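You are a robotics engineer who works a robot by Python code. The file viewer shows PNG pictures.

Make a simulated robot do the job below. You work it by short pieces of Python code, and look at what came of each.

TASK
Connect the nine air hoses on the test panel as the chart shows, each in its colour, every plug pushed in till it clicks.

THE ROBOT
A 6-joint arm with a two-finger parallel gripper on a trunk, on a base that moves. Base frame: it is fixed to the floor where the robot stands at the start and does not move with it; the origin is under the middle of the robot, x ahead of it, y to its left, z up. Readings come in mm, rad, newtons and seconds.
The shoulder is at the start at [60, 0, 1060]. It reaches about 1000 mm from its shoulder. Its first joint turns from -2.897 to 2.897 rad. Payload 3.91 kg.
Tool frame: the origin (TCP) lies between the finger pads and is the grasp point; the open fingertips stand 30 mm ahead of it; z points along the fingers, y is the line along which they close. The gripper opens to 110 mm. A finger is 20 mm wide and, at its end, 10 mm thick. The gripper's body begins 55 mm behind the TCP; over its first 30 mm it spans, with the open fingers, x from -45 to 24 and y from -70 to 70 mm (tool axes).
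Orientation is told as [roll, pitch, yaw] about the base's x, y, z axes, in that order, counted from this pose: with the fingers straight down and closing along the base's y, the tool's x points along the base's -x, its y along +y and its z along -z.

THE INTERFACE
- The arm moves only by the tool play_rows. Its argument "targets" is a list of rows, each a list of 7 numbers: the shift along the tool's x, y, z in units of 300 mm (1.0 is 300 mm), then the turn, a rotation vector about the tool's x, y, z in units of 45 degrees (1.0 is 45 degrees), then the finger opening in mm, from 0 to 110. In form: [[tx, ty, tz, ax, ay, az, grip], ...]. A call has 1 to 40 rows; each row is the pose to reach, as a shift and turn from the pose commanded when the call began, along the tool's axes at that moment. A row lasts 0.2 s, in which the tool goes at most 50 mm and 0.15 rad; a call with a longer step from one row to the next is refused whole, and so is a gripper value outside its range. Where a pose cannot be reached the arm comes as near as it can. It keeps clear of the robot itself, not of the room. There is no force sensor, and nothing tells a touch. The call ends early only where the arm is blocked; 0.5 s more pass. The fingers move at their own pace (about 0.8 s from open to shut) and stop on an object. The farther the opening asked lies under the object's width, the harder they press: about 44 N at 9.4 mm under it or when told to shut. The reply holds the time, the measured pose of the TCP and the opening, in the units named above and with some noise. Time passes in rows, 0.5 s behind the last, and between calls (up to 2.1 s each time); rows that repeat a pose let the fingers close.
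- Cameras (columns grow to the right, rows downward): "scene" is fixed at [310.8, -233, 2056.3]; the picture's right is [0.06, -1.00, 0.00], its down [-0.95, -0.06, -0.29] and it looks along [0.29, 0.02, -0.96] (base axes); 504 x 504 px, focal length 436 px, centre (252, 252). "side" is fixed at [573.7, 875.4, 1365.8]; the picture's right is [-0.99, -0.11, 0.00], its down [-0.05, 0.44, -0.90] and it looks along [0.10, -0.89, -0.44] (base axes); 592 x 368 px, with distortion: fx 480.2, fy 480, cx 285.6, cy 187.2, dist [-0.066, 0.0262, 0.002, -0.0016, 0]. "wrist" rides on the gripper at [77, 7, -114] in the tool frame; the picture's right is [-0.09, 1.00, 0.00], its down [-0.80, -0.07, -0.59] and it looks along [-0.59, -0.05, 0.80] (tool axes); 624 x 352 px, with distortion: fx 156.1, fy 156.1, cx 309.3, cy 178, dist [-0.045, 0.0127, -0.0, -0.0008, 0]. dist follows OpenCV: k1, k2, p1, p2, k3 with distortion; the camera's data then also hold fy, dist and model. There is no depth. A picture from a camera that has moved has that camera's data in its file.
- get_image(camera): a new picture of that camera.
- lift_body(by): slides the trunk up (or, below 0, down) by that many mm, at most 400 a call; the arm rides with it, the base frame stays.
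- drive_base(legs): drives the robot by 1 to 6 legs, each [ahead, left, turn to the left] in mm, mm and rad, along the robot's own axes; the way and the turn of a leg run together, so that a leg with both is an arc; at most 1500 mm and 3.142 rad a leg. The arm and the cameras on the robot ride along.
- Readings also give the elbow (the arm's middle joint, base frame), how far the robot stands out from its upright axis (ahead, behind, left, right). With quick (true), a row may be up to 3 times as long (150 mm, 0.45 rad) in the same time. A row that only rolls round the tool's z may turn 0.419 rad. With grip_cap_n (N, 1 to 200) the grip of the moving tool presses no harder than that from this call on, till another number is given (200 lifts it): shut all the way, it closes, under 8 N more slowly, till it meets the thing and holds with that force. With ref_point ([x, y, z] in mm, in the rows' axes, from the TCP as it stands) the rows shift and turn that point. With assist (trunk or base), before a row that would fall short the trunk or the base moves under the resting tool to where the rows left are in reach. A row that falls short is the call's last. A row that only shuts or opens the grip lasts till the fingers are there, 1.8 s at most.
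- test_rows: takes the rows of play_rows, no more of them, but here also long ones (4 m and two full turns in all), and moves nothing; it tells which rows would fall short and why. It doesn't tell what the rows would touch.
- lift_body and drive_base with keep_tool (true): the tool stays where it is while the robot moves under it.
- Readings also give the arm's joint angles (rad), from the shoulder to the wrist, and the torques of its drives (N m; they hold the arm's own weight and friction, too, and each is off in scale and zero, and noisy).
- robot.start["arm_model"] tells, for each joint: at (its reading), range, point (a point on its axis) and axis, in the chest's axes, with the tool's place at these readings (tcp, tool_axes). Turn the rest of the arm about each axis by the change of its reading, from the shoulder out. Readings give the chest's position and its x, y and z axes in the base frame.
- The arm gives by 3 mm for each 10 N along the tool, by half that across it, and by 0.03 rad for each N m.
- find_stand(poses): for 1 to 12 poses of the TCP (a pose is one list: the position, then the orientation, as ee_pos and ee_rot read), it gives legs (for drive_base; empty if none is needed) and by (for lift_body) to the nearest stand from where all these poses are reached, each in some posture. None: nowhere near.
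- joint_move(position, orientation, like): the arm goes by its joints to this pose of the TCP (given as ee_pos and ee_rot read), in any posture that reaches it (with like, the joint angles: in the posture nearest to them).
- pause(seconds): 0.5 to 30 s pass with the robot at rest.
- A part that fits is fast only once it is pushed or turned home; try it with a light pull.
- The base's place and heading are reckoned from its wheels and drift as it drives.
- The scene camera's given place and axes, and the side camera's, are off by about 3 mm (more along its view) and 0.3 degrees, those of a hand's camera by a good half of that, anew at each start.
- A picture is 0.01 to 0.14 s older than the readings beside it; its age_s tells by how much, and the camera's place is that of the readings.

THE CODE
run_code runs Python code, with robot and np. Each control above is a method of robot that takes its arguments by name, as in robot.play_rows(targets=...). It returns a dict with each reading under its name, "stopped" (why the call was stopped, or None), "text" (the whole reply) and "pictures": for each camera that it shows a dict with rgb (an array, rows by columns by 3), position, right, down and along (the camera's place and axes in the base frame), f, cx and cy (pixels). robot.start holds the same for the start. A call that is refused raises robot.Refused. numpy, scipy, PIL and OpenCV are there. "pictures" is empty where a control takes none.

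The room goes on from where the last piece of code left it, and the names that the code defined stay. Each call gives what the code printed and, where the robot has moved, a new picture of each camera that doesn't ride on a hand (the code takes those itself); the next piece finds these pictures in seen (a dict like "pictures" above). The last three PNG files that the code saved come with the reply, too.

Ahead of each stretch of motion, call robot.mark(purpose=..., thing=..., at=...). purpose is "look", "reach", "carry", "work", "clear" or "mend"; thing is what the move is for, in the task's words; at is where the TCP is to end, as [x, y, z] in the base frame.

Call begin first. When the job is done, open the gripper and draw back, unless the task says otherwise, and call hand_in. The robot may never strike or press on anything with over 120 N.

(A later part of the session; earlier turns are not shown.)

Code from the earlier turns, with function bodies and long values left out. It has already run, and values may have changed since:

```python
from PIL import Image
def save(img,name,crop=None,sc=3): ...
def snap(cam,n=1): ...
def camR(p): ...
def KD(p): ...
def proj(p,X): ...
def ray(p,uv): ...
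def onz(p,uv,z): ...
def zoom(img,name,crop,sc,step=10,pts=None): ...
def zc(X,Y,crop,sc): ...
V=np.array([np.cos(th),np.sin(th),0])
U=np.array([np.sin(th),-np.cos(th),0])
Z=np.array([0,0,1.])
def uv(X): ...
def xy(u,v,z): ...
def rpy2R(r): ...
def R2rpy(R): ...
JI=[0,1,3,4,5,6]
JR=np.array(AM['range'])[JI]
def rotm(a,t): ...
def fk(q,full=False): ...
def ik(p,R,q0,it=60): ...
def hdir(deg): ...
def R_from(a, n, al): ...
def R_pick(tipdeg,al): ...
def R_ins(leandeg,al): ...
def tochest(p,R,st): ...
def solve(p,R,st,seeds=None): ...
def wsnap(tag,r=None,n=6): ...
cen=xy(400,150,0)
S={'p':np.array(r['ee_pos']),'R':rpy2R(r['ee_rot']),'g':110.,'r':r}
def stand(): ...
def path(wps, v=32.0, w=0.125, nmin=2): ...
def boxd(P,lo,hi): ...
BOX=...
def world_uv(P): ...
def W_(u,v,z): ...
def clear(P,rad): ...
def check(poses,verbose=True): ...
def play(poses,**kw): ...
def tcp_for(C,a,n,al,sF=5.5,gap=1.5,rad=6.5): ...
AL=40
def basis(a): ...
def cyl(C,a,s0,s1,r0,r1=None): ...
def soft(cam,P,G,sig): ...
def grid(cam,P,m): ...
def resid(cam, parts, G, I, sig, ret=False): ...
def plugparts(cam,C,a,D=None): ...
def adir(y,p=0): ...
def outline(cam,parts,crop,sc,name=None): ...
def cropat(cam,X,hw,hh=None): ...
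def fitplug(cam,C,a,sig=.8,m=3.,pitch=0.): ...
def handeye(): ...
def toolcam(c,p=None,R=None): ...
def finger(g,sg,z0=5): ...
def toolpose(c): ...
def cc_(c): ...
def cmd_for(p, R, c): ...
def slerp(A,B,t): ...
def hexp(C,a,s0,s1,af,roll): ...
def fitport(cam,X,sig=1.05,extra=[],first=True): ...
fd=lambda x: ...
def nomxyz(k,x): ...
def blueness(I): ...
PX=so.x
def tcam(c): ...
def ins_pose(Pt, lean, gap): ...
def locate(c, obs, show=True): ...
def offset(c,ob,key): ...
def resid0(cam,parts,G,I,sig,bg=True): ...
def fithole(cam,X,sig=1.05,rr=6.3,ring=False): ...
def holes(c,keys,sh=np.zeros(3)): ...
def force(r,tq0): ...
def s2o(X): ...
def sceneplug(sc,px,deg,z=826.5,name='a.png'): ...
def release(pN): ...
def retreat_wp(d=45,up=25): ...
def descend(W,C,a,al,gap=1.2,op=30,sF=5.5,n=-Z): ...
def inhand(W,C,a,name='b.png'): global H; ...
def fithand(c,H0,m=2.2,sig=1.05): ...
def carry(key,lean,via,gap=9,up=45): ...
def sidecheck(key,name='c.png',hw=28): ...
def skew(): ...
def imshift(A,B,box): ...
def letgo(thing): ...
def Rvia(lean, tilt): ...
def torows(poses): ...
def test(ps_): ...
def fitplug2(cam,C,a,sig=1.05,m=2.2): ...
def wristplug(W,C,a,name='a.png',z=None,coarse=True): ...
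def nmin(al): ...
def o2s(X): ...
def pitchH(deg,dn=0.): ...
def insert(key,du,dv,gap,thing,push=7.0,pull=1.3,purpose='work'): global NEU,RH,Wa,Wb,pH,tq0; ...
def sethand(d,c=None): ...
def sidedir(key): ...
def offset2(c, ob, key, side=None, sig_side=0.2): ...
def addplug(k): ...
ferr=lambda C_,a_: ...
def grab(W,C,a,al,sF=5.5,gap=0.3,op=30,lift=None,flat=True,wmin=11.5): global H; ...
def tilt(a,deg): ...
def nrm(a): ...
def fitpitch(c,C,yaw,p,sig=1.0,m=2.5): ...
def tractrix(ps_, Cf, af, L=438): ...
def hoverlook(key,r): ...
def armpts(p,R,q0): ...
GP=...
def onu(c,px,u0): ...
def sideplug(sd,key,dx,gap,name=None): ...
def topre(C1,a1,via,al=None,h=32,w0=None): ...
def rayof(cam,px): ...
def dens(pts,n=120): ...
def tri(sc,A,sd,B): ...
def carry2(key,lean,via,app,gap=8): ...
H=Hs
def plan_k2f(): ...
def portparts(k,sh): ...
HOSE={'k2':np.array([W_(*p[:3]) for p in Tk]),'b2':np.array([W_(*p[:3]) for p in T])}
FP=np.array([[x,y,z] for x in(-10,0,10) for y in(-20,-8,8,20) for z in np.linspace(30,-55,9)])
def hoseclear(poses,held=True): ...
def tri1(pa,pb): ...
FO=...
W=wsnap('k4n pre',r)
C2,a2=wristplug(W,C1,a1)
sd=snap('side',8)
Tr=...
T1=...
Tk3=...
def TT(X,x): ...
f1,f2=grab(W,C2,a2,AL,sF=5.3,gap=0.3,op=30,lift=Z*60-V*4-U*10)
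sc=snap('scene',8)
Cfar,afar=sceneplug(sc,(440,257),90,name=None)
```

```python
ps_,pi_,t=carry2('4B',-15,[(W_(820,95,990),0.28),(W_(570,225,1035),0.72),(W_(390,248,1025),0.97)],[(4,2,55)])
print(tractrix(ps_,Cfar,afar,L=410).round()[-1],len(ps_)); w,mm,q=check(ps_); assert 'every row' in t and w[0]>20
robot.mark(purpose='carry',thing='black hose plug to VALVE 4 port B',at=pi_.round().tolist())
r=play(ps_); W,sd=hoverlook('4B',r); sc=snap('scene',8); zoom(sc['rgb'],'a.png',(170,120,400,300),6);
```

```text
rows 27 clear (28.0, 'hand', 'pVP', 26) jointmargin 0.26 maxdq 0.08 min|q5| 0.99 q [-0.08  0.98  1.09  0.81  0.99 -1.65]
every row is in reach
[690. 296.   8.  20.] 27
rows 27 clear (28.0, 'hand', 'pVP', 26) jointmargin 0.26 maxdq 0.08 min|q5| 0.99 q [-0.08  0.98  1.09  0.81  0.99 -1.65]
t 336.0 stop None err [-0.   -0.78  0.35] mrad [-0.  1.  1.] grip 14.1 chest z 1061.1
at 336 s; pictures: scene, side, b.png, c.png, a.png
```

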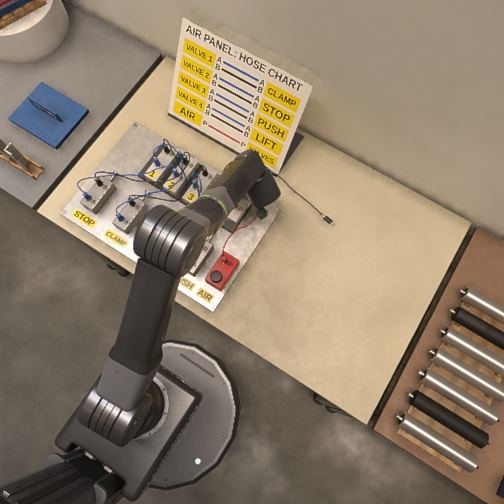

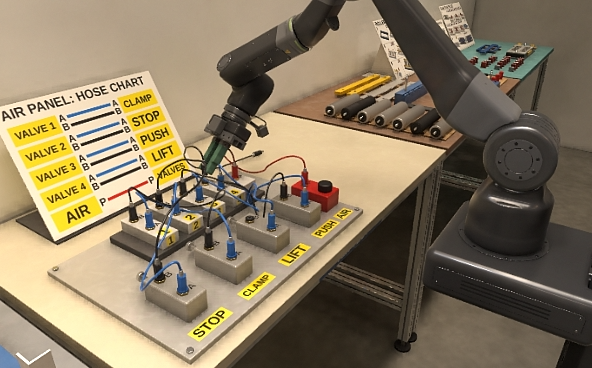

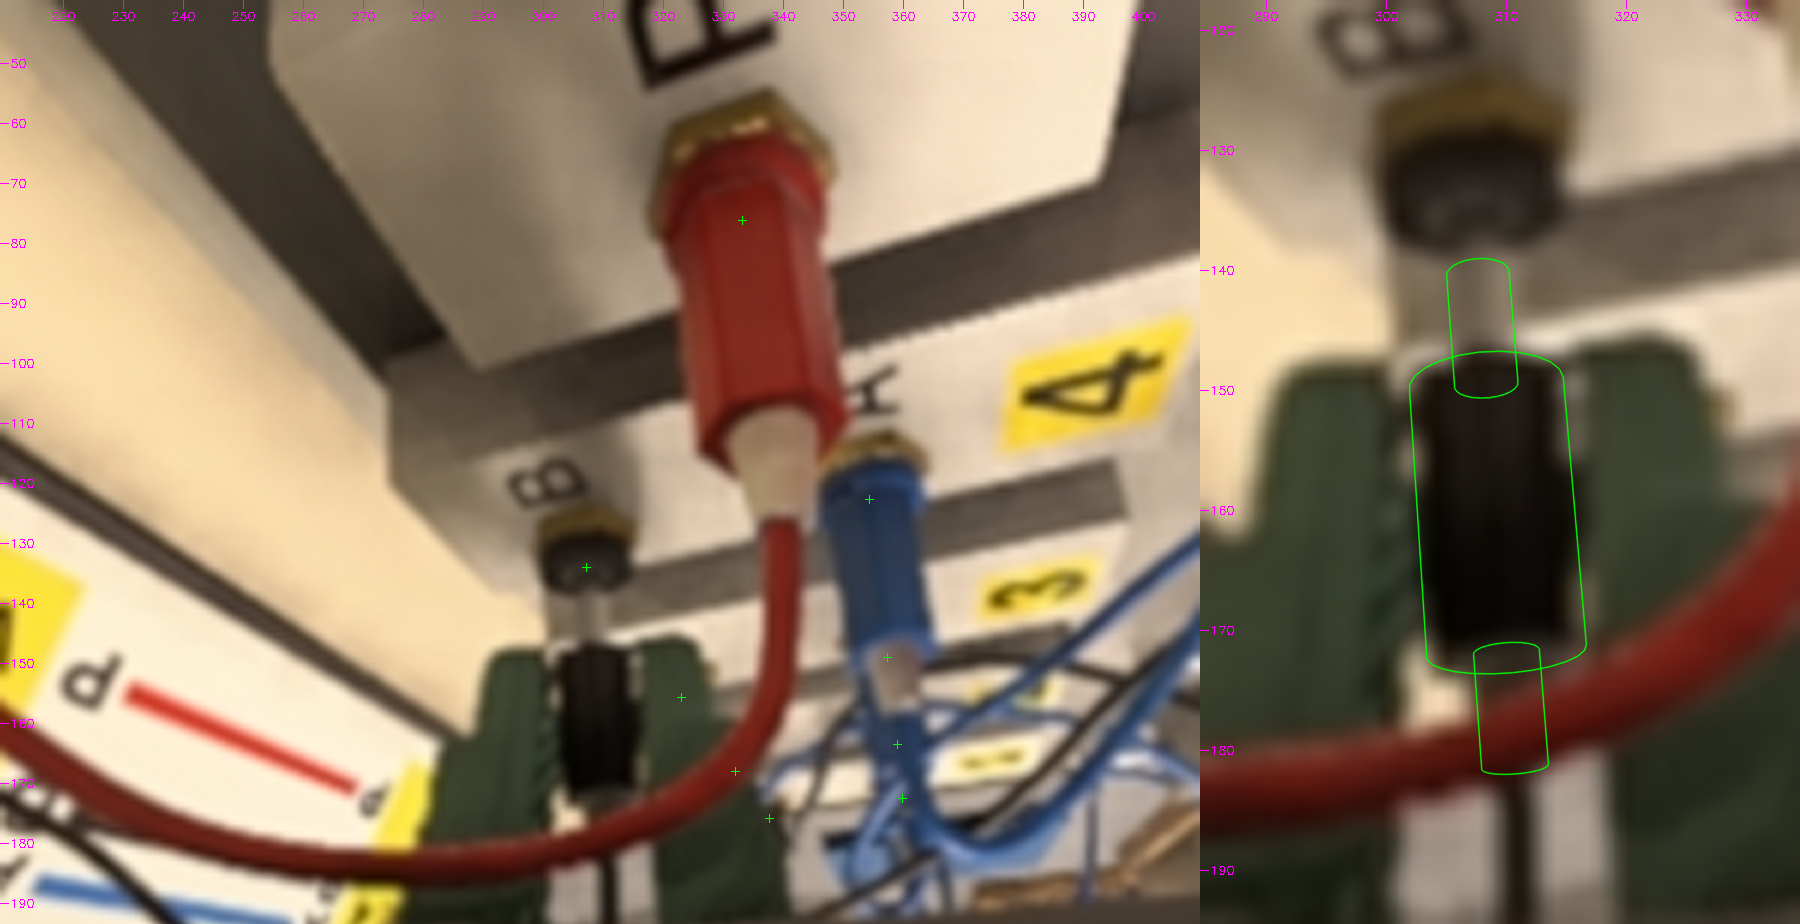

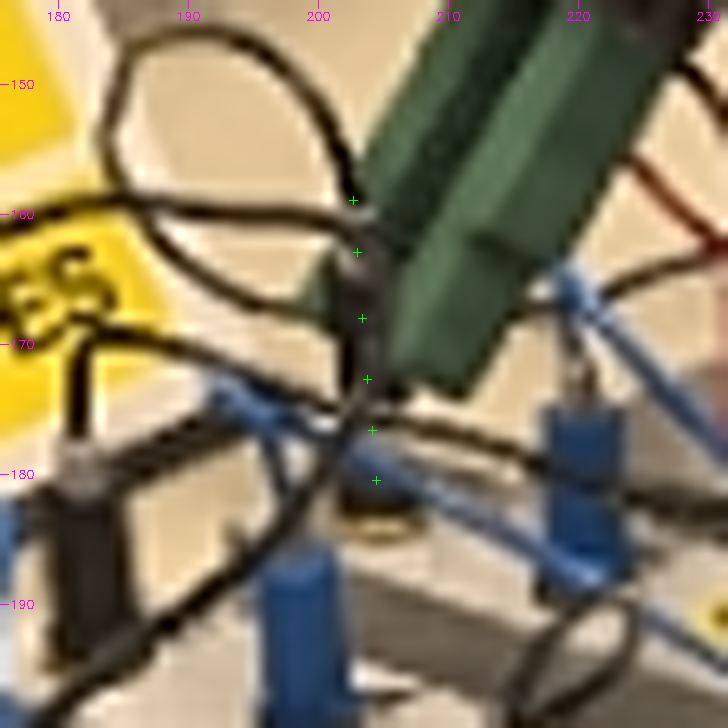

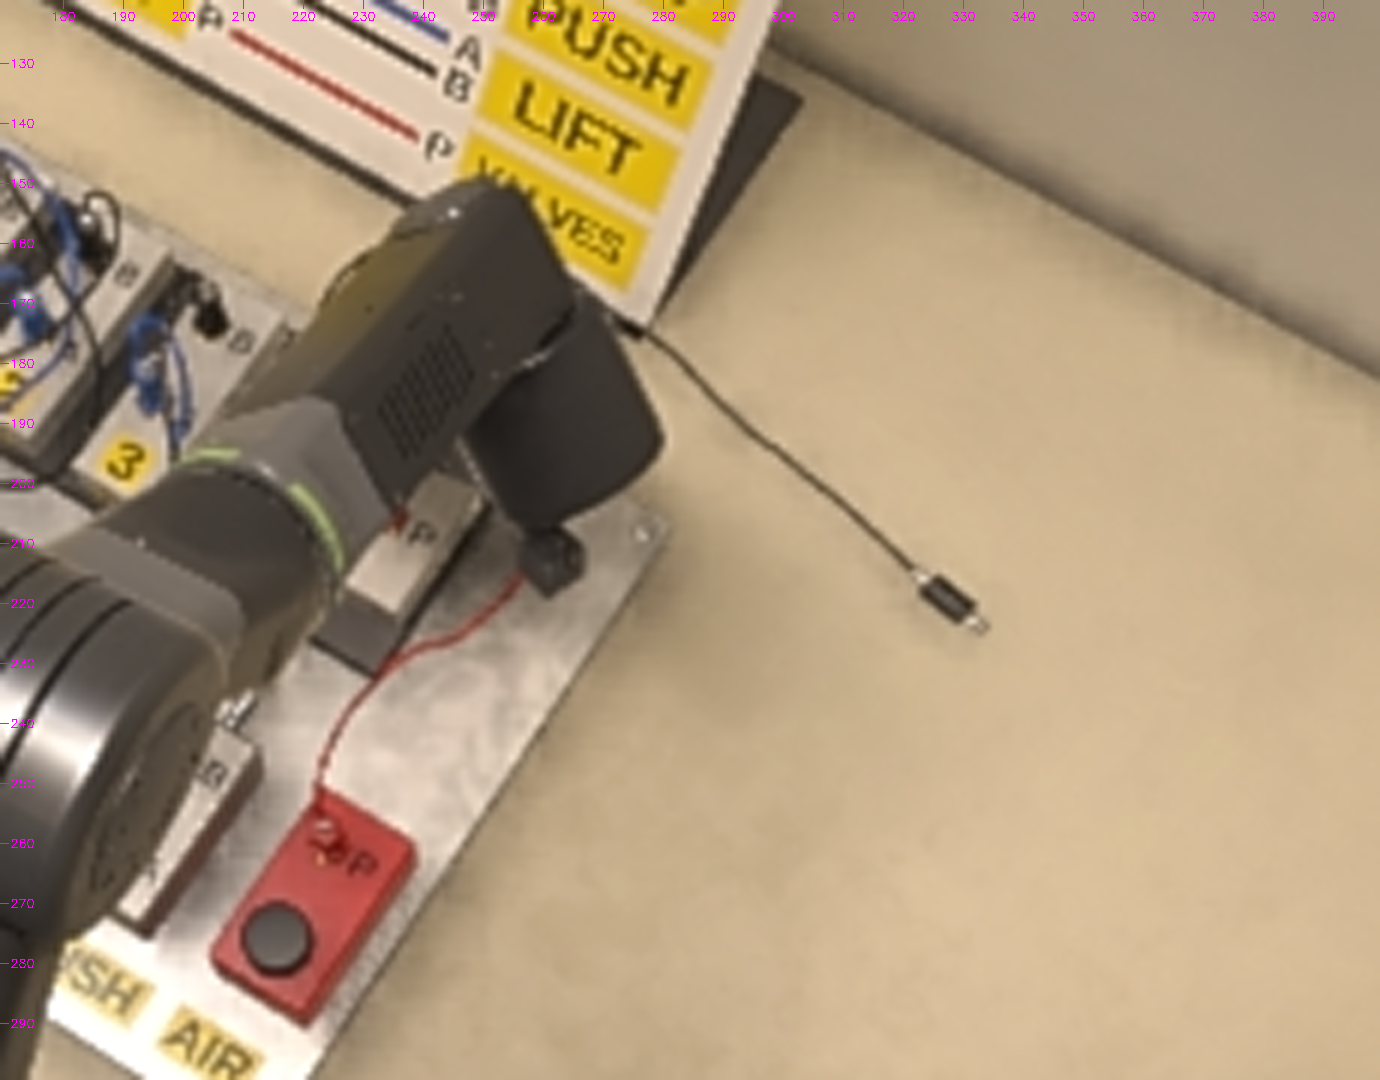

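```python
import inspect
ob={'4B':((307.1,135.1),.3),'4A':((354.6,122.6),.7),'VP':((333.3,76.5),.9)}
d=offset2(W,ob,'4B'); print(d)
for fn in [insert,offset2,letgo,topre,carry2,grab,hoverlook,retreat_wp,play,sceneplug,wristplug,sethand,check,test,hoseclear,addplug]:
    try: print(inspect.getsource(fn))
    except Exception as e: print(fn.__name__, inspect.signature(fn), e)
```

```text
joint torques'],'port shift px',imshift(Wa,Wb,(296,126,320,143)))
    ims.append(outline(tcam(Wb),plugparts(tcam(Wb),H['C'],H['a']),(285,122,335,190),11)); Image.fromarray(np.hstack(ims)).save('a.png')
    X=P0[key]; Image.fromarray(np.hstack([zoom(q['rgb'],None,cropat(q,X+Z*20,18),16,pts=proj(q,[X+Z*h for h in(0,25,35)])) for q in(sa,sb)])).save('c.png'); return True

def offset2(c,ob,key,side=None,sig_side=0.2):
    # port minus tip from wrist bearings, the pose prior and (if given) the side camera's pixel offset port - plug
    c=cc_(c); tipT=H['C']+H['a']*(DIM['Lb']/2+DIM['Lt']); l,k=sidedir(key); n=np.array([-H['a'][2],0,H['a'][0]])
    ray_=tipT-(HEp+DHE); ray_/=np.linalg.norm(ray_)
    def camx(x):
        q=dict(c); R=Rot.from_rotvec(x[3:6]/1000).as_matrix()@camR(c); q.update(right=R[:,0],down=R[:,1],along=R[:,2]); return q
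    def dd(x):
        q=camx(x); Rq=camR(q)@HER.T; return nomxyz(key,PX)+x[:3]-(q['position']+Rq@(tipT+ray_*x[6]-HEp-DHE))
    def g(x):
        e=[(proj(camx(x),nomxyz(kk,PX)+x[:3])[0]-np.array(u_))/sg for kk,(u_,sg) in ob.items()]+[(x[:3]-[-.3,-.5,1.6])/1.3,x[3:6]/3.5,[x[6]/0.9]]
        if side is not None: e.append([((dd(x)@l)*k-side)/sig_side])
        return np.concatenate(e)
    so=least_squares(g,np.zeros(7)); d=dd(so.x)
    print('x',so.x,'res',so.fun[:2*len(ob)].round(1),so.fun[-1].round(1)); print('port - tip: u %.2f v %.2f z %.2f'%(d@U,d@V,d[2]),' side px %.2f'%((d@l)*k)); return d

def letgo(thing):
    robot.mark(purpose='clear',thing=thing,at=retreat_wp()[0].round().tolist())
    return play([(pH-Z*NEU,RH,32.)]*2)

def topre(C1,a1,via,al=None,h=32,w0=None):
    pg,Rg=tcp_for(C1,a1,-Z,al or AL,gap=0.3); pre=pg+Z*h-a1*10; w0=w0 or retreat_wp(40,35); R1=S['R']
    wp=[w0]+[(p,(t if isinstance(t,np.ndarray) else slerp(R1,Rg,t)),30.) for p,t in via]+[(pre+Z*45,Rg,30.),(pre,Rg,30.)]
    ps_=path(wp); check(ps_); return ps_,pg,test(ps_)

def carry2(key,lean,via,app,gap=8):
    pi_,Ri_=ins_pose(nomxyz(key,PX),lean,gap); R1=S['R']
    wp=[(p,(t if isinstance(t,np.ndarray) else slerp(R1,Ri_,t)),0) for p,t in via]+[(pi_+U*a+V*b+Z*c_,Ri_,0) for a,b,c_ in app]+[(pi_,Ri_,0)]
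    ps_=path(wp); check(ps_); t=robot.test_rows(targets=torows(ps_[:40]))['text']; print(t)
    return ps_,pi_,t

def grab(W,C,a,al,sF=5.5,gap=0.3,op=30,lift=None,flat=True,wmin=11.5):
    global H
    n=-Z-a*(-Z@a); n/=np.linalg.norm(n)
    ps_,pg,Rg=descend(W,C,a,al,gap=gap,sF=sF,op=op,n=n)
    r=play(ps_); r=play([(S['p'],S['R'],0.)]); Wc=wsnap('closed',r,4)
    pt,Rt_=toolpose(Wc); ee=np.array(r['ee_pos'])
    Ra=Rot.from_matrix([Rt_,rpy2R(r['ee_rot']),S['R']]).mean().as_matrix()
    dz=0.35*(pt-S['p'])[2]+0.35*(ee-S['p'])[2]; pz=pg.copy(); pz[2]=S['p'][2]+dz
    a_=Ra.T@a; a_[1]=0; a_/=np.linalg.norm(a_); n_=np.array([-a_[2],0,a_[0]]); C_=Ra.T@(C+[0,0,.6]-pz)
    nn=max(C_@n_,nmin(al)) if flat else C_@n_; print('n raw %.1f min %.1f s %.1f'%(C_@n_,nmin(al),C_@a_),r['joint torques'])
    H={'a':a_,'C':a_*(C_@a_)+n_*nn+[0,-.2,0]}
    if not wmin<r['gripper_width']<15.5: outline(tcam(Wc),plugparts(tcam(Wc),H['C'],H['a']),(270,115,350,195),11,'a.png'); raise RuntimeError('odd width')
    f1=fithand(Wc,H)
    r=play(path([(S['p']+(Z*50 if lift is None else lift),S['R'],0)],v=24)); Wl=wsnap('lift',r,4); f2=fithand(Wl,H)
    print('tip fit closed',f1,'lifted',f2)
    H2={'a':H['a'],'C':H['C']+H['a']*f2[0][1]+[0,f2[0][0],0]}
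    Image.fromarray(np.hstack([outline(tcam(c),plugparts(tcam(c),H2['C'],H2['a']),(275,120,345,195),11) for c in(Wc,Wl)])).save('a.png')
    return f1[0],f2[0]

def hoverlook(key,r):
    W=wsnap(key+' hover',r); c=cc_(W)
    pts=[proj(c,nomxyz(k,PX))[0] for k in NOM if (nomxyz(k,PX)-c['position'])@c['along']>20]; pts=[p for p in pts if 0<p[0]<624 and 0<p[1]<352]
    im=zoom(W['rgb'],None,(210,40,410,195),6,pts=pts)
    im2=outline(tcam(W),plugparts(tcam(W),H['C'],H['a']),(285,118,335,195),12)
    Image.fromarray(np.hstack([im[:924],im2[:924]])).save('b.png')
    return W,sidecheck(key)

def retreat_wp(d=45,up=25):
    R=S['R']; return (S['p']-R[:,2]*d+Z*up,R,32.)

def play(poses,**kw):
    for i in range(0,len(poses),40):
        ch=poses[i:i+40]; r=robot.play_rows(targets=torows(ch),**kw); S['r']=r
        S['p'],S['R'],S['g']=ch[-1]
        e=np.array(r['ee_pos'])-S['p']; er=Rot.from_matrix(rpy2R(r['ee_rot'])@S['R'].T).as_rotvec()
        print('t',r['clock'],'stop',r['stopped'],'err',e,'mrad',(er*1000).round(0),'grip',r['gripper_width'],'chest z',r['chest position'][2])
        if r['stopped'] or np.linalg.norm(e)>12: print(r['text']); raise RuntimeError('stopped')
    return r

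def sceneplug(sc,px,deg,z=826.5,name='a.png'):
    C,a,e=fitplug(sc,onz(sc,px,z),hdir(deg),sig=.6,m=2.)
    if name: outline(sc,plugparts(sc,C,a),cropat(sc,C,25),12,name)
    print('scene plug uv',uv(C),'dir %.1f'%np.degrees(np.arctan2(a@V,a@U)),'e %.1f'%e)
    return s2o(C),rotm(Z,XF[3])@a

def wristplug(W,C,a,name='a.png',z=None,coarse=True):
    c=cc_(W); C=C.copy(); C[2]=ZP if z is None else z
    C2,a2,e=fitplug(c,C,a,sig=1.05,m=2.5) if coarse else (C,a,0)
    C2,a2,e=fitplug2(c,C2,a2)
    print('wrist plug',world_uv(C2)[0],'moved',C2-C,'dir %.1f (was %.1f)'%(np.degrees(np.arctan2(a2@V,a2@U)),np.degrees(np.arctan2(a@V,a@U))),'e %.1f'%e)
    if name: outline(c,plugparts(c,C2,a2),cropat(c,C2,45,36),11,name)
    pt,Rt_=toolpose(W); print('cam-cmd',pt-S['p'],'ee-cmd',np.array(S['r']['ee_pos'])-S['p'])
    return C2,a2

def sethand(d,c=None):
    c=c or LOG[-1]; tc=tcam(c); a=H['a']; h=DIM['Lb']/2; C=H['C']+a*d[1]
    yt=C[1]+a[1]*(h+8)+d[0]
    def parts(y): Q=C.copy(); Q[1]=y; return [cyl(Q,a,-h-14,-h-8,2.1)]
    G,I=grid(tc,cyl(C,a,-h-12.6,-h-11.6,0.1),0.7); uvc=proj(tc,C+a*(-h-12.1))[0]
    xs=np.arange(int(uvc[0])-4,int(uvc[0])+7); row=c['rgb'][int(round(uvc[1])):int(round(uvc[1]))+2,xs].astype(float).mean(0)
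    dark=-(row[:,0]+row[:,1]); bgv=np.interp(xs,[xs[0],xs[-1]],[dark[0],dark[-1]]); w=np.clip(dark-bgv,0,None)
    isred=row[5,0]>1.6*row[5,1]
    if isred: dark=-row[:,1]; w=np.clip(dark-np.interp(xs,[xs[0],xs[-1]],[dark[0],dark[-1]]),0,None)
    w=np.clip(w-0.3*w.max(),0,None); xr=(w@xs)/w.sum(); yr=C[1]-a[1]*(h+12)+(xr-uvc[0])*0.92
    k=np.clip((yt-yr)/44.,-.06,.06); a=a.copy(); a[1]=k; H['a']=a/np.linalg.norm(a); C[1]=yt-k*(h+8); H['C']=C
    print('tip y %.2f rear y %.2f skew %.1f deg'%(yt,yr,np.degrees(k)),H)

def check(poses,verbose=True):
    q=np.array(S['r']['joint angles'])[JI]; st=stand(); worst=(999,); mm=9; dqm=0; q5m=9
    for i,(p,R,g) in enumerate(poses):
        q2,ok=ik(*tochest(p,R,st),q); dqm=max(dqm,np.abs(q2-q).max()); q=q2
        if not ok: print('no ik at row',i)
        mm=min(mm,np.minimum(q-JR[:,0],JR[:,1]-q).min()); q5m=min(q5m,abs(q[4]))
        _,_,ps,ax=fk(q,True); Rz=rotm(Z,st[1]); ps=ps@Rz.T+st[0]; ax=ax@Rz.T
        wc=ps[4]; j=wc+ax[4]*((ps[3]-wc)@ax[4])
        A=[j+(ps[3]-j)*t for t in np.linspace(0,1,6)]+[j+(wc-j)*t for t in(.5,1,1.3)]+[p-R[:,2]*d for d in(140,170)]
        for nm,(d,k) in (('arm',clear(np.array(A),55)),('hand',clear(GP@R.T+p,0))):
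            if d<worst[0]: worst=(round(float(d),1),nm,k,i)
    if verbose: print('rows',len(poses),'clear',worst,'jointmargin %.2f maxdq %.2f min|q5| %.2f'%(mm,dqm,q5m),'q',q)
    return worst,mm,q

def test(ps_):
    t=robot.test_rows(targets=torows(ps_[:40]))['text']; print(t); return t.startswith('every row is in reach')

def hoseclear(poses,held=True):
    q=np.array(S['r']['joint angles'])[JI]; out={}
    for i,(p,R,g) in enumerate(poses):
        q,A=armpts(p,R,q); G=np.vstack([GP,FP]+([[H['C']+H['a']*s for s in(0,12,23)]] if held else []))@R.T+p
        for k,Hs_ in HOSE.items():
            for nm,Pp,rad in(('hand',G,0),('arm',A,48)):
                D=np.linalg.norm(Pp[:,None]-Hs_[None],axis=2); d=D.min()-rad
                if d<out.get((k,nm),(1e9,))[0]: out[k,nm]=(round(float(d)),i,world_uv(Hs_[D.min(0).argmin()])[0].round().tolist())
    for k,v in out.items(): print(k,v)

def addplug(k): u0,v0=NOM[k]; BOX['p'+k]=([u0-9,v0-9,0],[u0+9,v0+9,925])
at 336 s; pictures: none, as the robot has not moved
```

```python
d=offset2(W,ob,'4B'); print(d)
d2=offset2(W,ob,'4B',side=0.2,sig_side=0.4)
im=zoom(W['rgb'],None,(210,40,410,195),6,pts=[ob[k][0] for k in ob])
im2=outline(tcam(W),plugparts(tcam(W),H['C'],H['a']),(285,118,335,195),12)
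Image.fromarray(np.hstack([im[:924],im2[:924]])).save('b.png')
```

```text
x [-0.6  -0.89  1.48  0.66  0.85 -0.54  0.  ] res [-0.  -0.7  0.2  1.2 -0.   0.2] 0.0
port - tip: u 1.23 v -0.23 z -5.79  side px 0.44
[-0.79 -0.96 -5.79]
x [-0.49 -0.76  1.36  0.62  0.91 -0.51 -0.19] res [-0.  -0.7  0.1  1.2 -0.1  0.4] 0.3
port - tip: u 0.89 v -0.13 z -5.99  side px 0.31
at 336 s; pictures: b.png
```

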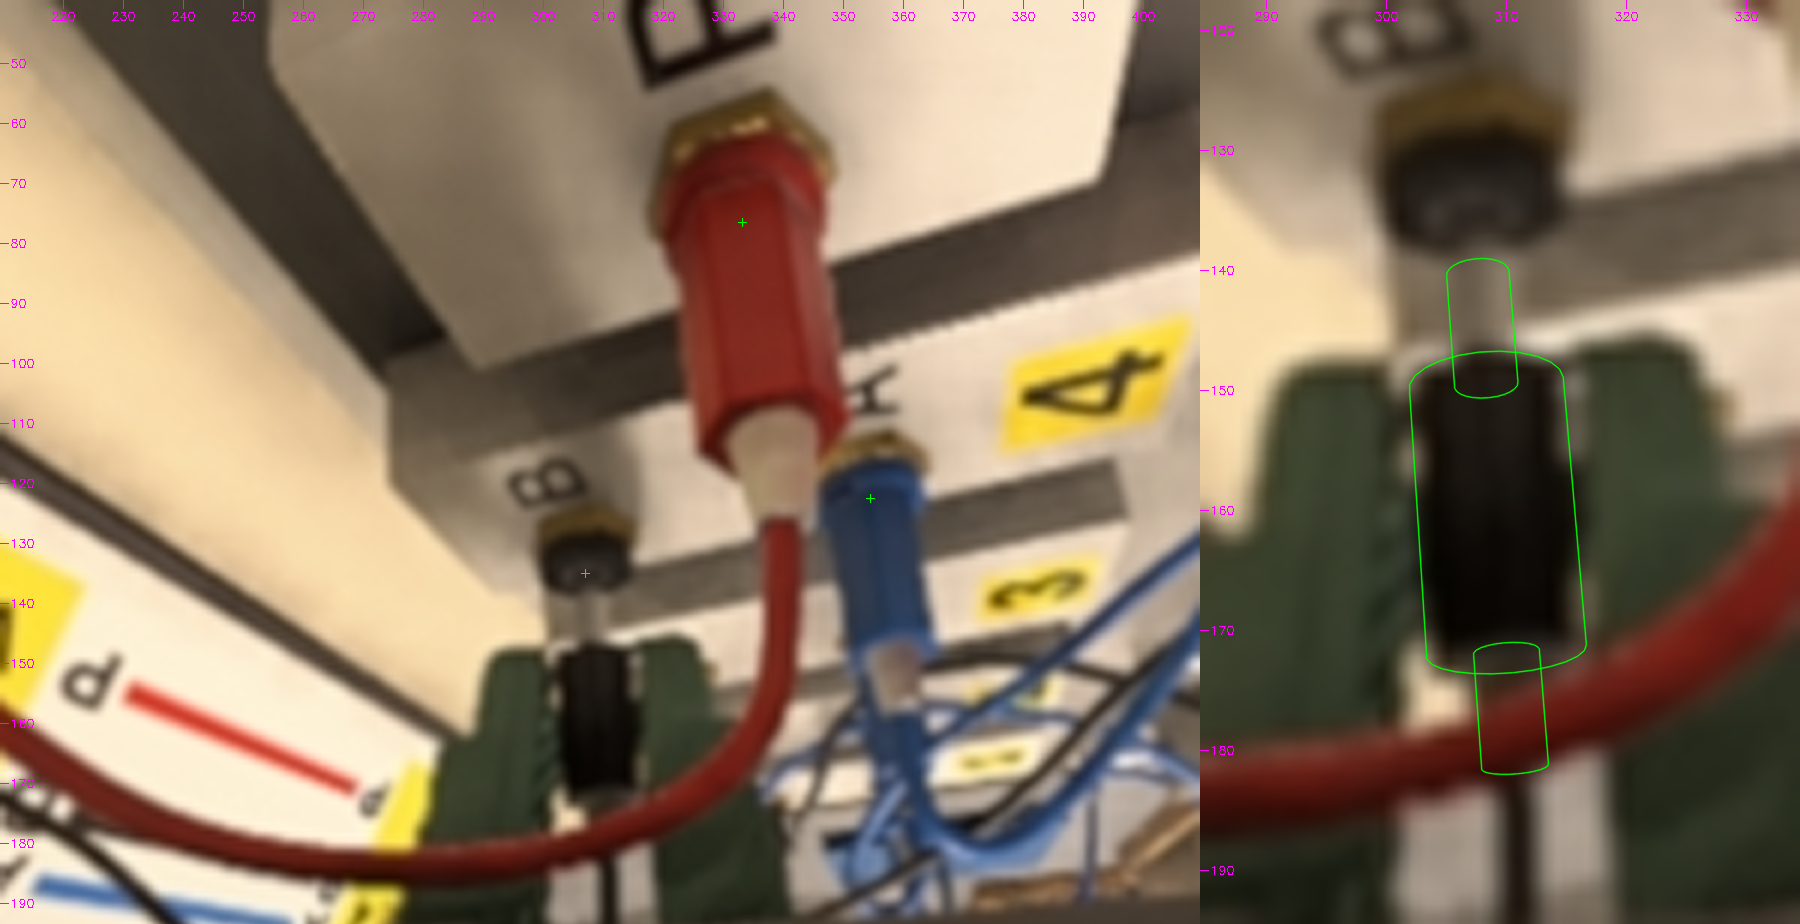

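```python
ok=insert('4B',1.0,-0.15,5.7,'black hose plug, valve 4 B',push=7.3,pull=2.3); print(ok)
```

```text
t 337.0 stop None err [1.21 0.32 1.15] mrad [ 5. -6.  1.] grip 14.1 chest z 1061.2
entering 6.3 N give 0.8
t 337.9 stop None err [1.01 0.32 8.55] mrad [ 9. -8.  7.] grip 14.1 chest z 1059.6
push 25.1 N give 8.2 [2.82, -20.14, -0.01, -2.49, -2.33, -0.75, -0.07]
t 338.8 stop None err [ 1.31  0.62 -1.47] mrad [1. 1. 2.] grip 14.1 chest z 1058.9
pull -5.6 N give -1.8 [2.05, -40.8, -0.06, -10.46, -0.53, 0.21, 0.02] port shift px (-0.12, -0.12, 0.98)
True
at 339 s; pictures: scene, side, a.png, c.png
```

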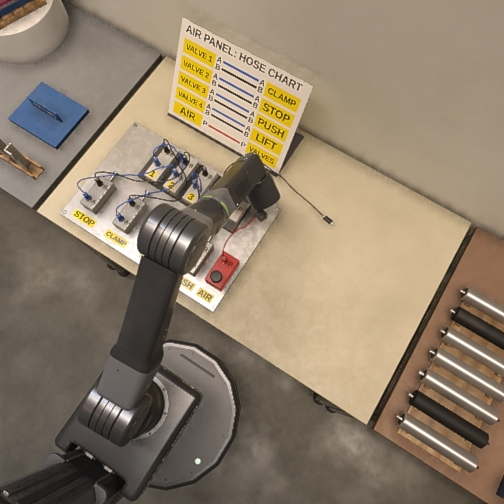

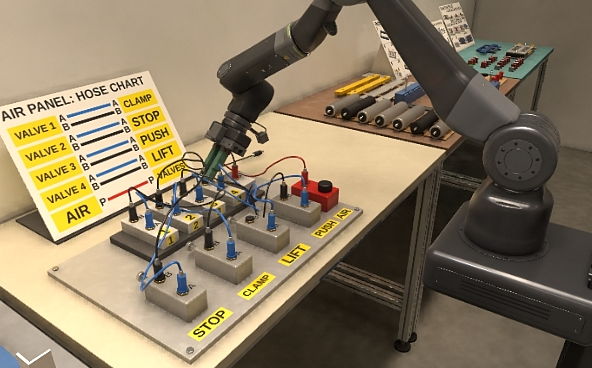

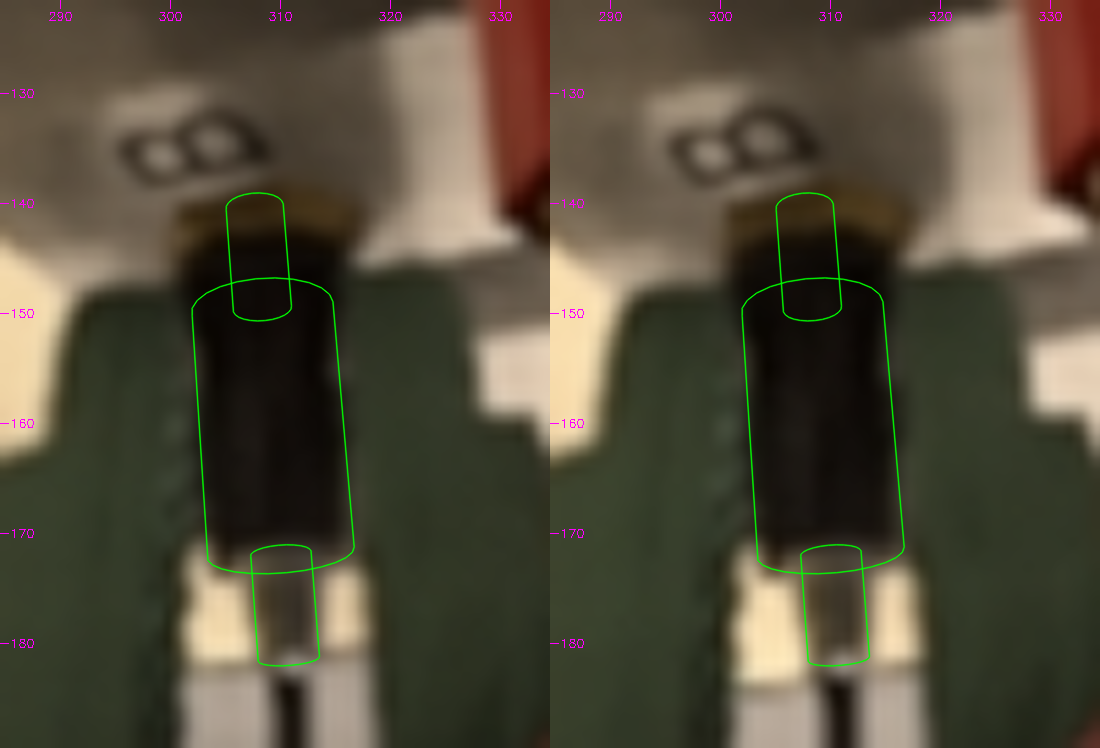

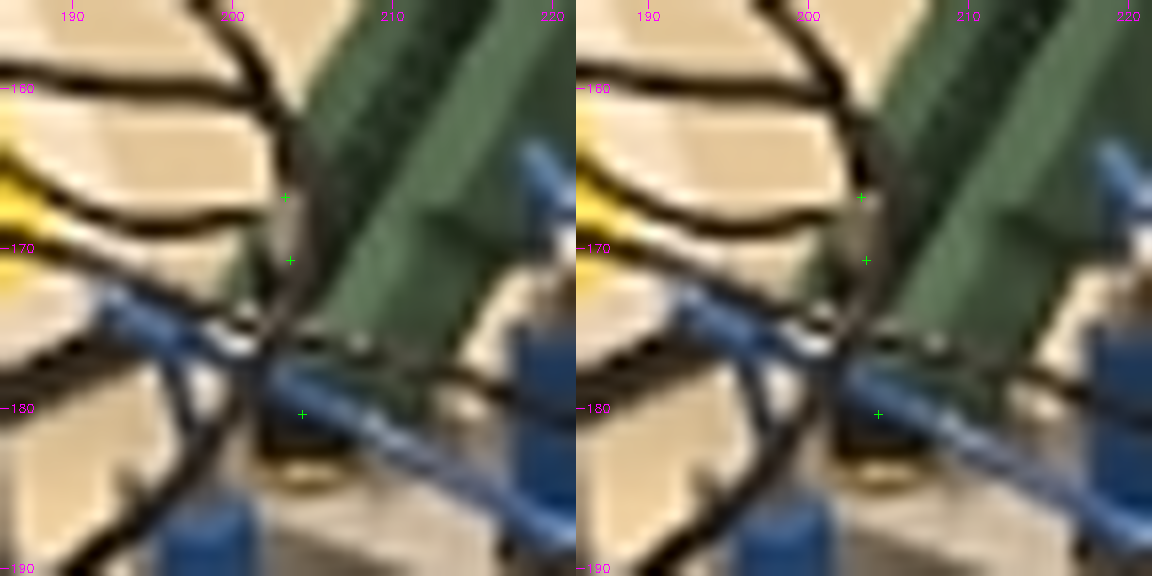

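```python
addplug('4B'); r=letgo('black hose plug, valve 4 B')
sc=snap('scene',8)
C1,a1=sceneplug(sc,(328,220),-12)
print(world_uv(C1), AL)
Image.fromarray(zoom(sc['rgb'],None,(220,140,350,250),9)).save('b.png')
sd=snap('side',6); Image.fromarray(zoom(sd['rgb'],None,(130,100,340,240),7)).save('c.png')
for al in (40,):
    pg,Rg=tcp_for(C1,a1,-Z,al,gap=0.3)
    print(world_uv(pg), clear(GP@Rg.T+pg,0))
    q,A=armpts(pg,Rg,np.array(S['r']['joint angles'])[JI]); print(q, clear(A,55)); print(world_uv(A).round())
print(BOX)
```

```text
t 339.7 stop None err [-1.29 -0.68 -1.27] mrad [3. 1. 1.] grip 32.0 chest z 1059.4
scene plug uv [624.96 338.17 826.5 ] dir -9.4 e 10.4
[[623.86 341.8  824.5 ]] 40
[[606.61 344.64 845.25]] (np.float64(29.343968948330826), 'table')
[-0.07  1.53  0.47 -0.85  1.47 -1.1 ] (np.float64(14.30366088027246), 'pVP')
[[ 410.  347.  933.]
 [ 413.  302.  953.]
 [ 416.  258.  973.]
 [ 420.  214.  993.]
 [ 423.  169. 1014.]
 [ 426.  125. 1034.]
 [ 431.  358.  955.]
 [ 452.  370.  977.]
 [ 464.  377.  990.]
 [ 501.  362.  935.]
 [ 478.  366.  955.]]
{'table': ([-130, -110, 0], [2000, 570, 820]), 'plate': ([-68, -79, 0], [488, 298, 830]), 'valves': ([85, 155, 0], [345, 275, 880]), 'air': ([421, -24, 0], [475, 76, 874]), 'wall': ([-999, 575, 0], [2000, 999, 3000]), 'cyl0': ([-14, -22, 0], [34, 76, 880]), 'cyl1': ([106, -22, 0], [154, 76, 880]), 'cyl2': ([226, -22, 0], [274, 76, 880]), 'cyl3': ([346, -22, 0], [394, 76, 880]), 'knob': ([431, -13, 0], [460, 15, 890]), 'airport': ([433, 45, 0], [453, 65, 881]), 'p3A': ([236, 191, 0], [254, 209, 925]), 'pPA': ([351, -9, 0], [369, 9, 925]), 'pPB': ([351, 46, 0], [369, 64, 925]), 'pLA': ([231, -9, 0], [249, 9, 925]), 'p3B': ([236, 241, 0], [254, 259, 925]), 'p4A': ([306, 191, 0], [324, 209, 925]), 'pblock': ([358, 170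, 0], [408, 252, 872]), 'vpport': ([364, 200, 0], [386, 222, 881]), 'vbase': ([70, 145, 0], [425, 285, 842]), 'p1A': ([96, 191, 0], [114, 209, 925]), 'pCA': ([111, -9, 0], [129, 9, 925]), 'p1B': ([96, 241, 0], [114, 259, 925]), 'pCB': ([111, 46, 0], [129, 64, 925]), 'p2A': ([166, 191, 0], [184, 209, 925]), 'pSA': ([-9, -9, 0], [9, 9, 925]), 'p2B': ([166, 241, 0], [184, 259, 925]), 'post': ([-272, -27, 0], [-230, 14, 952]), 'next': ([-900, -110, 0], [-130, 570, 830]), 'pSB': ([-9, 46, 0], [9, 64, 925]), 'pVP': ([367.8, 200.7, 0], [385.8, 218.7, 925]), 'pAP': ([434, 45.8, 0], [452, 63.8, 925]), 'rollers': ([1062, -110, 0], [1500, 400, 900]), 'p4B': ([306, 241, 0], [324, 259, 925])}
at 340 s; pictures: scene, side, a.png, b.png, c.png
```

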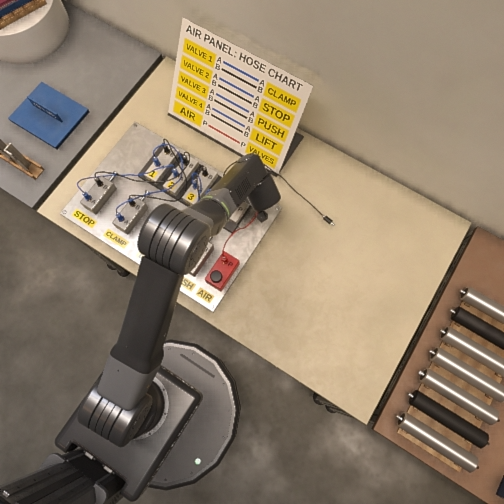

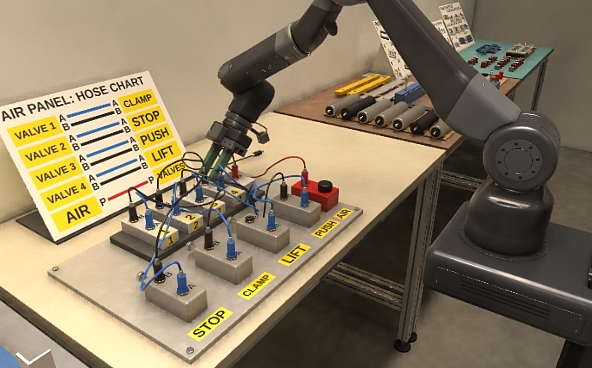

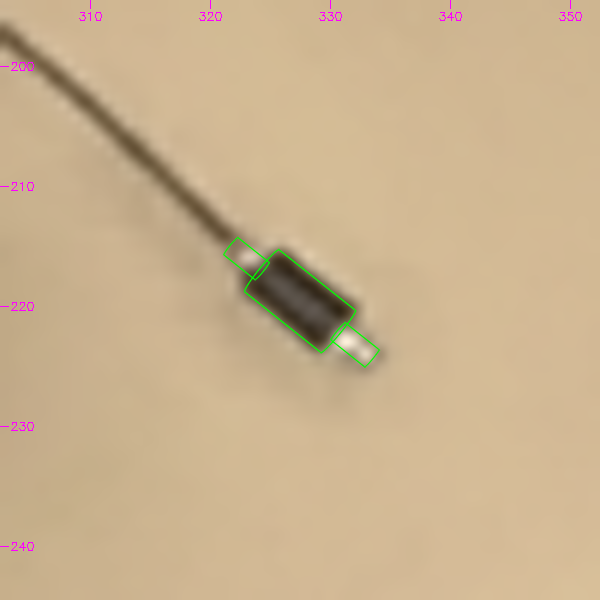

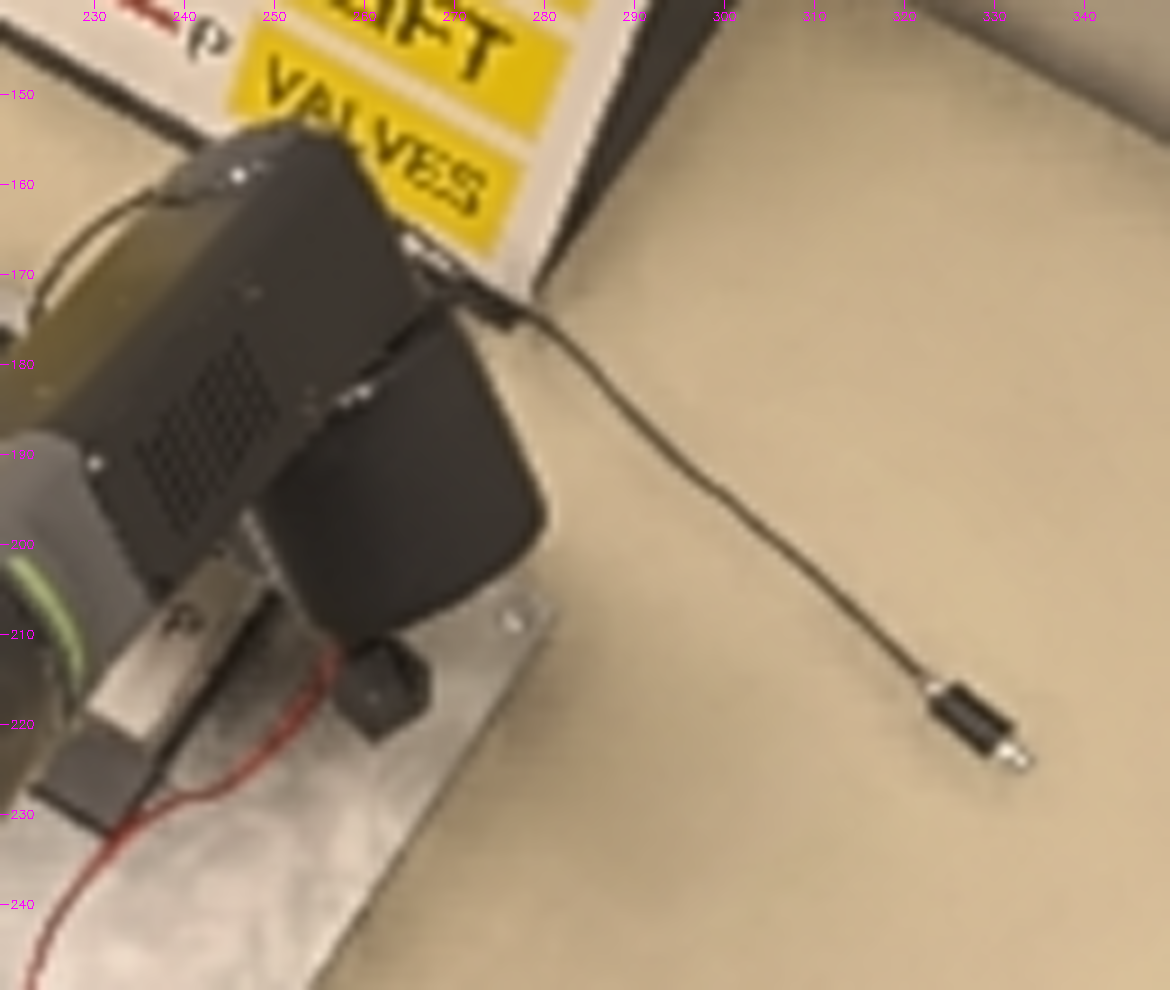

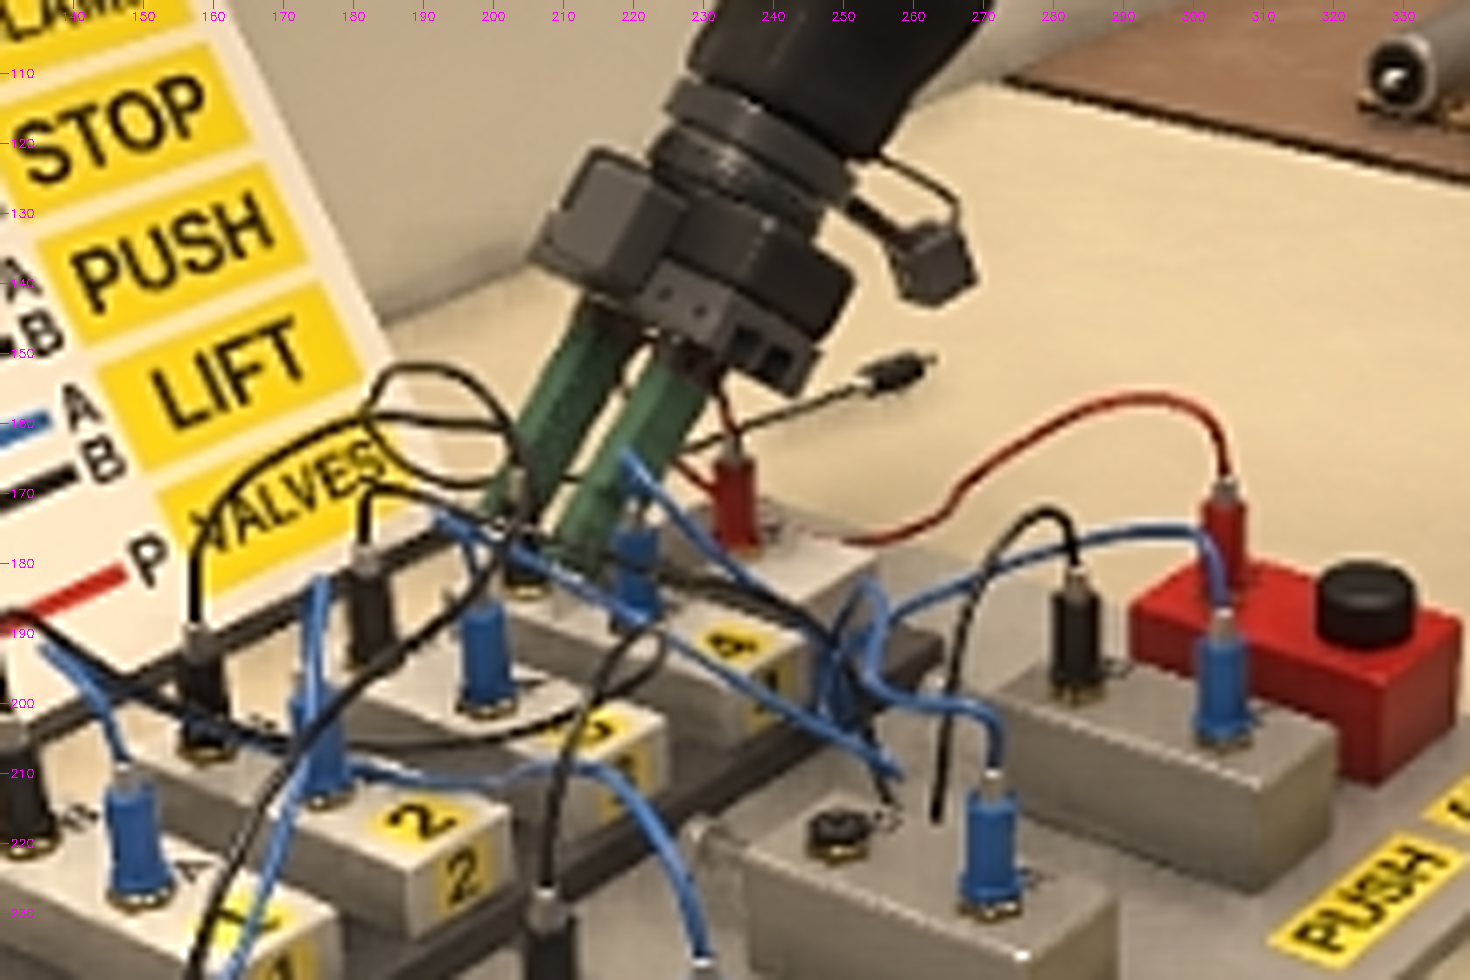

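```python
print({k:len(v) for k,v in HOSE.items()})
q0=np.array(S['r']['joint angles'])[JI]
for al in (40,45,50):
    pg,Rg=tcp_for(C1,a1,-Z,al,gap=0.3)
    q,A=armpts(pg,Rg,q0); print(al,q, clear(A,55), clear(GP@Rg.T+pg,0), 'nmin',nmin(al)); print(world_uv(A)[[0,1,2,3,6,7]].round().tolist())
for k,v in HOSE.items(): print(k, world_uv(v)[::max(1,len(v)//12)].round().tolist())
```

```text
{'k2': 143, 'b2': 147, 'b3': 149, 'red': 134, 'b1': 165, 'k3': 149}
40 [-0.07  1.53  0.47 -0.85  1.47 -1.1 ] (np.float64(14.30366088027246), 'pVP') (np.float64(29.343968948330826), 'table') nmin 19.644072721785957
[[410.0, 347.0, 933.0], [413.0, 302.0, 953.0], [416.0, 258.0, 973.0], [420.0, 214.0, 993.0], [431.0, 358.0, 955.0], [452.0, 370.0, 977.0]]
45 [-0.06  1.49  0.5  -0.77  1.43 -1.12] (np.float64(30.004213626198762), 'pVP') (np.float64(37.195512550966555), 'table') nmin 20.984271247461898
[[420.0, 347.0, 950.0], [422.0, 302.0, 970.0], [425.0, 257.0, 990.0], [428.0, 213.0, 1010.0], [443.0, 357.0, 971.0], [465.0, 368.0, 991.0]]
50 [-0.04  1.46  0.52 -0.69  1.39 -1.15] (np.float64(46.39784882640764), 'pVP') (np.float64(44.75107312738578), 'table') nmin 22.10920939043473
[[431.0, 347.0, 966.0], [433.0, 302.0, 986.0], [435.0, 257.0, 1005.0], [437.0, 212.0, 1024.0], [456.0, 356.0, 986.0], [480.0, 365.0, 1005.0]]
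k2 [[119.0, 58.0, 917.0], [128.0, 58.0, 944.0], [157.0, 70.0, 956.0], [186.0, 82.0, 952.0], [211.0, 97.0, 937.0], [233.0, 115.0, 917.0], [232.0, 154.0, 889.0], [218.0, 181.0, 875.0], [200.0, 208.0, 873.0], [175.0, 226.0, 880.0], [148.0, 239.0, 898.0], [127.0, 250.0, 922.0], [104.0, 258.0, 939.0]]
b2 [[101.0, 202.0, 916.0], [98.0, 213.0, 943.0], [115.0, 247.0, 945.0], [148.0, 258.0, 923.0], [169.0, 246.0, 905.0], [184.0, 222.0, 891.0], [191.0, 193.0, 885.0], [180.0, 149.0, 899.0], [161.0, 113.0, 918.0], [145.0, 77.0, 938.0], [130.0, 40.0, 950.0], [118.0, 12.0, 941.0], [116.0, 3.0, 920.0]]
b3 [[171.0, 201.0, 920.0], [165.0, 183.0, 959.0], [143.0, 154.0, 965.0], [115.0, 142.0, 945.0], [91.0, 143.0, 921.0], [52.0, 131.0, 918.0], [18.0, 127.0, 910.0], [-17.0, 117.0, 912.0], [-43.0, 97.0, 928.0], [-52.0, 63.0, 947.0], [-39.0, 32.0, 956.0], [-22.0, 14.0, 950.0], [-7.0, 2.0, 925.0]]
red [[373.0, 214.0, 918.0], [374.0, 222.0, 944.0], [381.0, 253.0, 947.0], [402.0, 281.0, 932.0], [423.0, 289.0, 892.0], [434.0, 268.0, 872.0], [442.0, 239.0, 859.0], [442.0, 201.0, 865.0], [432.0, 166.0, 885.0], [425.0, 132.0, 918.0], [427.0, 100.0, 937.0], [435.0, 68.0, 941.0], [442.0, 57.0, 919.0]]
b1 [[237.0, 1.0, 916.0], [239.0, -0.0, 925.0], [234.0, 1.0, 933.0], [229.0, 9.0, 936.0], [227.0, 18.0, 934.0], [232.0, 34.0, 931.0], [241.0, 43.0, 931.0], [259.0, 56.0, 929.0], [276.0, 70.0, 924.0], [293.0, 83.0, 919.0], [311.0, 97.0, 913.0], [326.0, 113.0, 905.0], [341.0, 130.0, 896.0]]
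k3 [[172.0, 254.0, 919.0], [190.0, 253.0, 951.0], [214.0, 232.0, 970.0], [225.0, 193.0, 977.0], [218.0, 157.0, 982.0], [196.0, 132.0, 980.0], [170.0, 111.0, 983.0], [141.0, 94.0, 986.0], [107.0, 84.0, 983.0], [73.0, 82.0, 975.0], [42.0, 79.0, 963.0], [9.0, 60.0, 953.0], [-0.0, 56.0, 924.0]]
at 340 s; pictures: none, as the robot has not moved
```

```python
H_save=dict(H)
def nomH(al):
    pg,Rg=tcp_for(np.zeros(3),hdir(0),-Z,al,sF=5.3,gap=0.3); a=Rg.T@hdir(0); C=Rg.T@(-pg); return {'a':a,'C':C}
print(nomH(40),H)
for al in (40,44):
    H=nomH(al)
    for lean in (-110,-120,-132,-145):
        p,R=ins_pose(nomxyz('LB',PX),lean,-14)
        q,ok=ik(*tochest(p,R,stand()),q0)
        print('al',al,'lean',lean,'q',q.round(2),ok,clear(GP@R.T+p,0))
        G=np.vstack([GP,FP])@R.T+p
        print('   ',{k:(round(float(np.linalg.norm(G[:,None]-v[None],axis=2).min()))) for k,v in HOSE.items()})
H=H_save; print(JR)
```

```text
{'a': array([ 0.64, -0.  ,  0.77]), 'C': array([-4.53, -0.  , 26.88])} {'a': array([ 0.64, -0.01,  0.77]), 'C': array([-4.61, -0.3 , 26.25])}
al 40 lean -110 q [-0.68  0.75  1.68  1.99 -0.65 -1.17] True (np.float64(12.631917813726636), 'pLA')
    {'k2': 26, 'b2': 27, 'b3': 103, 'red': 165, 'b1': 3, 'k3': 58}
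al 40 lean -120 q [-0.69  0.78  1.62  2.1  -0.78 -1.13] True (np.float64(16.11601968924563), 'pLA')
    {'k2': 13, 'b2': 14, 'b3': 90, 'red': 178, 'b1': 3, 'k3': 46}
al 40 lean -132 q [-0.7   0.82  1.54  2.22 -0.92 -1.07] True (np.float64(9.373055541665773), 'pCB')
    {'k2': 4, 'b2': 3, 'b3': 76, 'red': 185, 'b1': 3, 'k3': 33}
al 40 lean -145 q [-0.69  0.87  1.44  2.33 -1.08 -1.  ] True (np.float64(11.423243812592442), 'pCB')
    {'k2': 1, 'b2': 2, 'b3': 65, 'red': 189, 'b1': 5, 'k3': 17}
al 44 lean -110 q [-0.73  0.77  1.69  1.88 -0.7  -1.04] True (np.float64(13.901016109862901), 'pLA')
    {'k2': 29, 'b2': 26, 'b3': 106, 'red': 168, 'b1': 2, 'k3': 62}
al 44 lean -120 q [-0.73  0.8   1.62  2.02 -0.82 -1.03] True (np.float64(13.606179579677182), 'pCA')
    {'k2': 16, 'b2': 13, 'b3': 93, 'red': 182, 'b1': 3, 'k3': 50}
al 44 lean -132 q [-0.73  0.84  1.53  2.15 -0.97 -1.  ] True (np.float64(5.408596728655685), 'pCB')
    {'k2': 3, 'b2': 4, 'b3': 78, 'red': 185, 'b1': 1, 'k3': 36}
al 44 lean -145 q [-0.72  0.89  1.43  2.27 -1.13 -0.94] True (np.float64(6.8045473585560785), 'pCA')
    {'k2': 3, 'b2': 4, 'b3': 65, 'red': 189, 'b1': 8, 'k3': 19}
[[-2.86  2.86]
 [-1.47  2.06]
 [ 0.03  2.65]
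 [-2.86  2.86]
 [-2.01  2.01]
 [-3.    3.  ]]
at 340 s; pictures: none, as the robot has not moved
```

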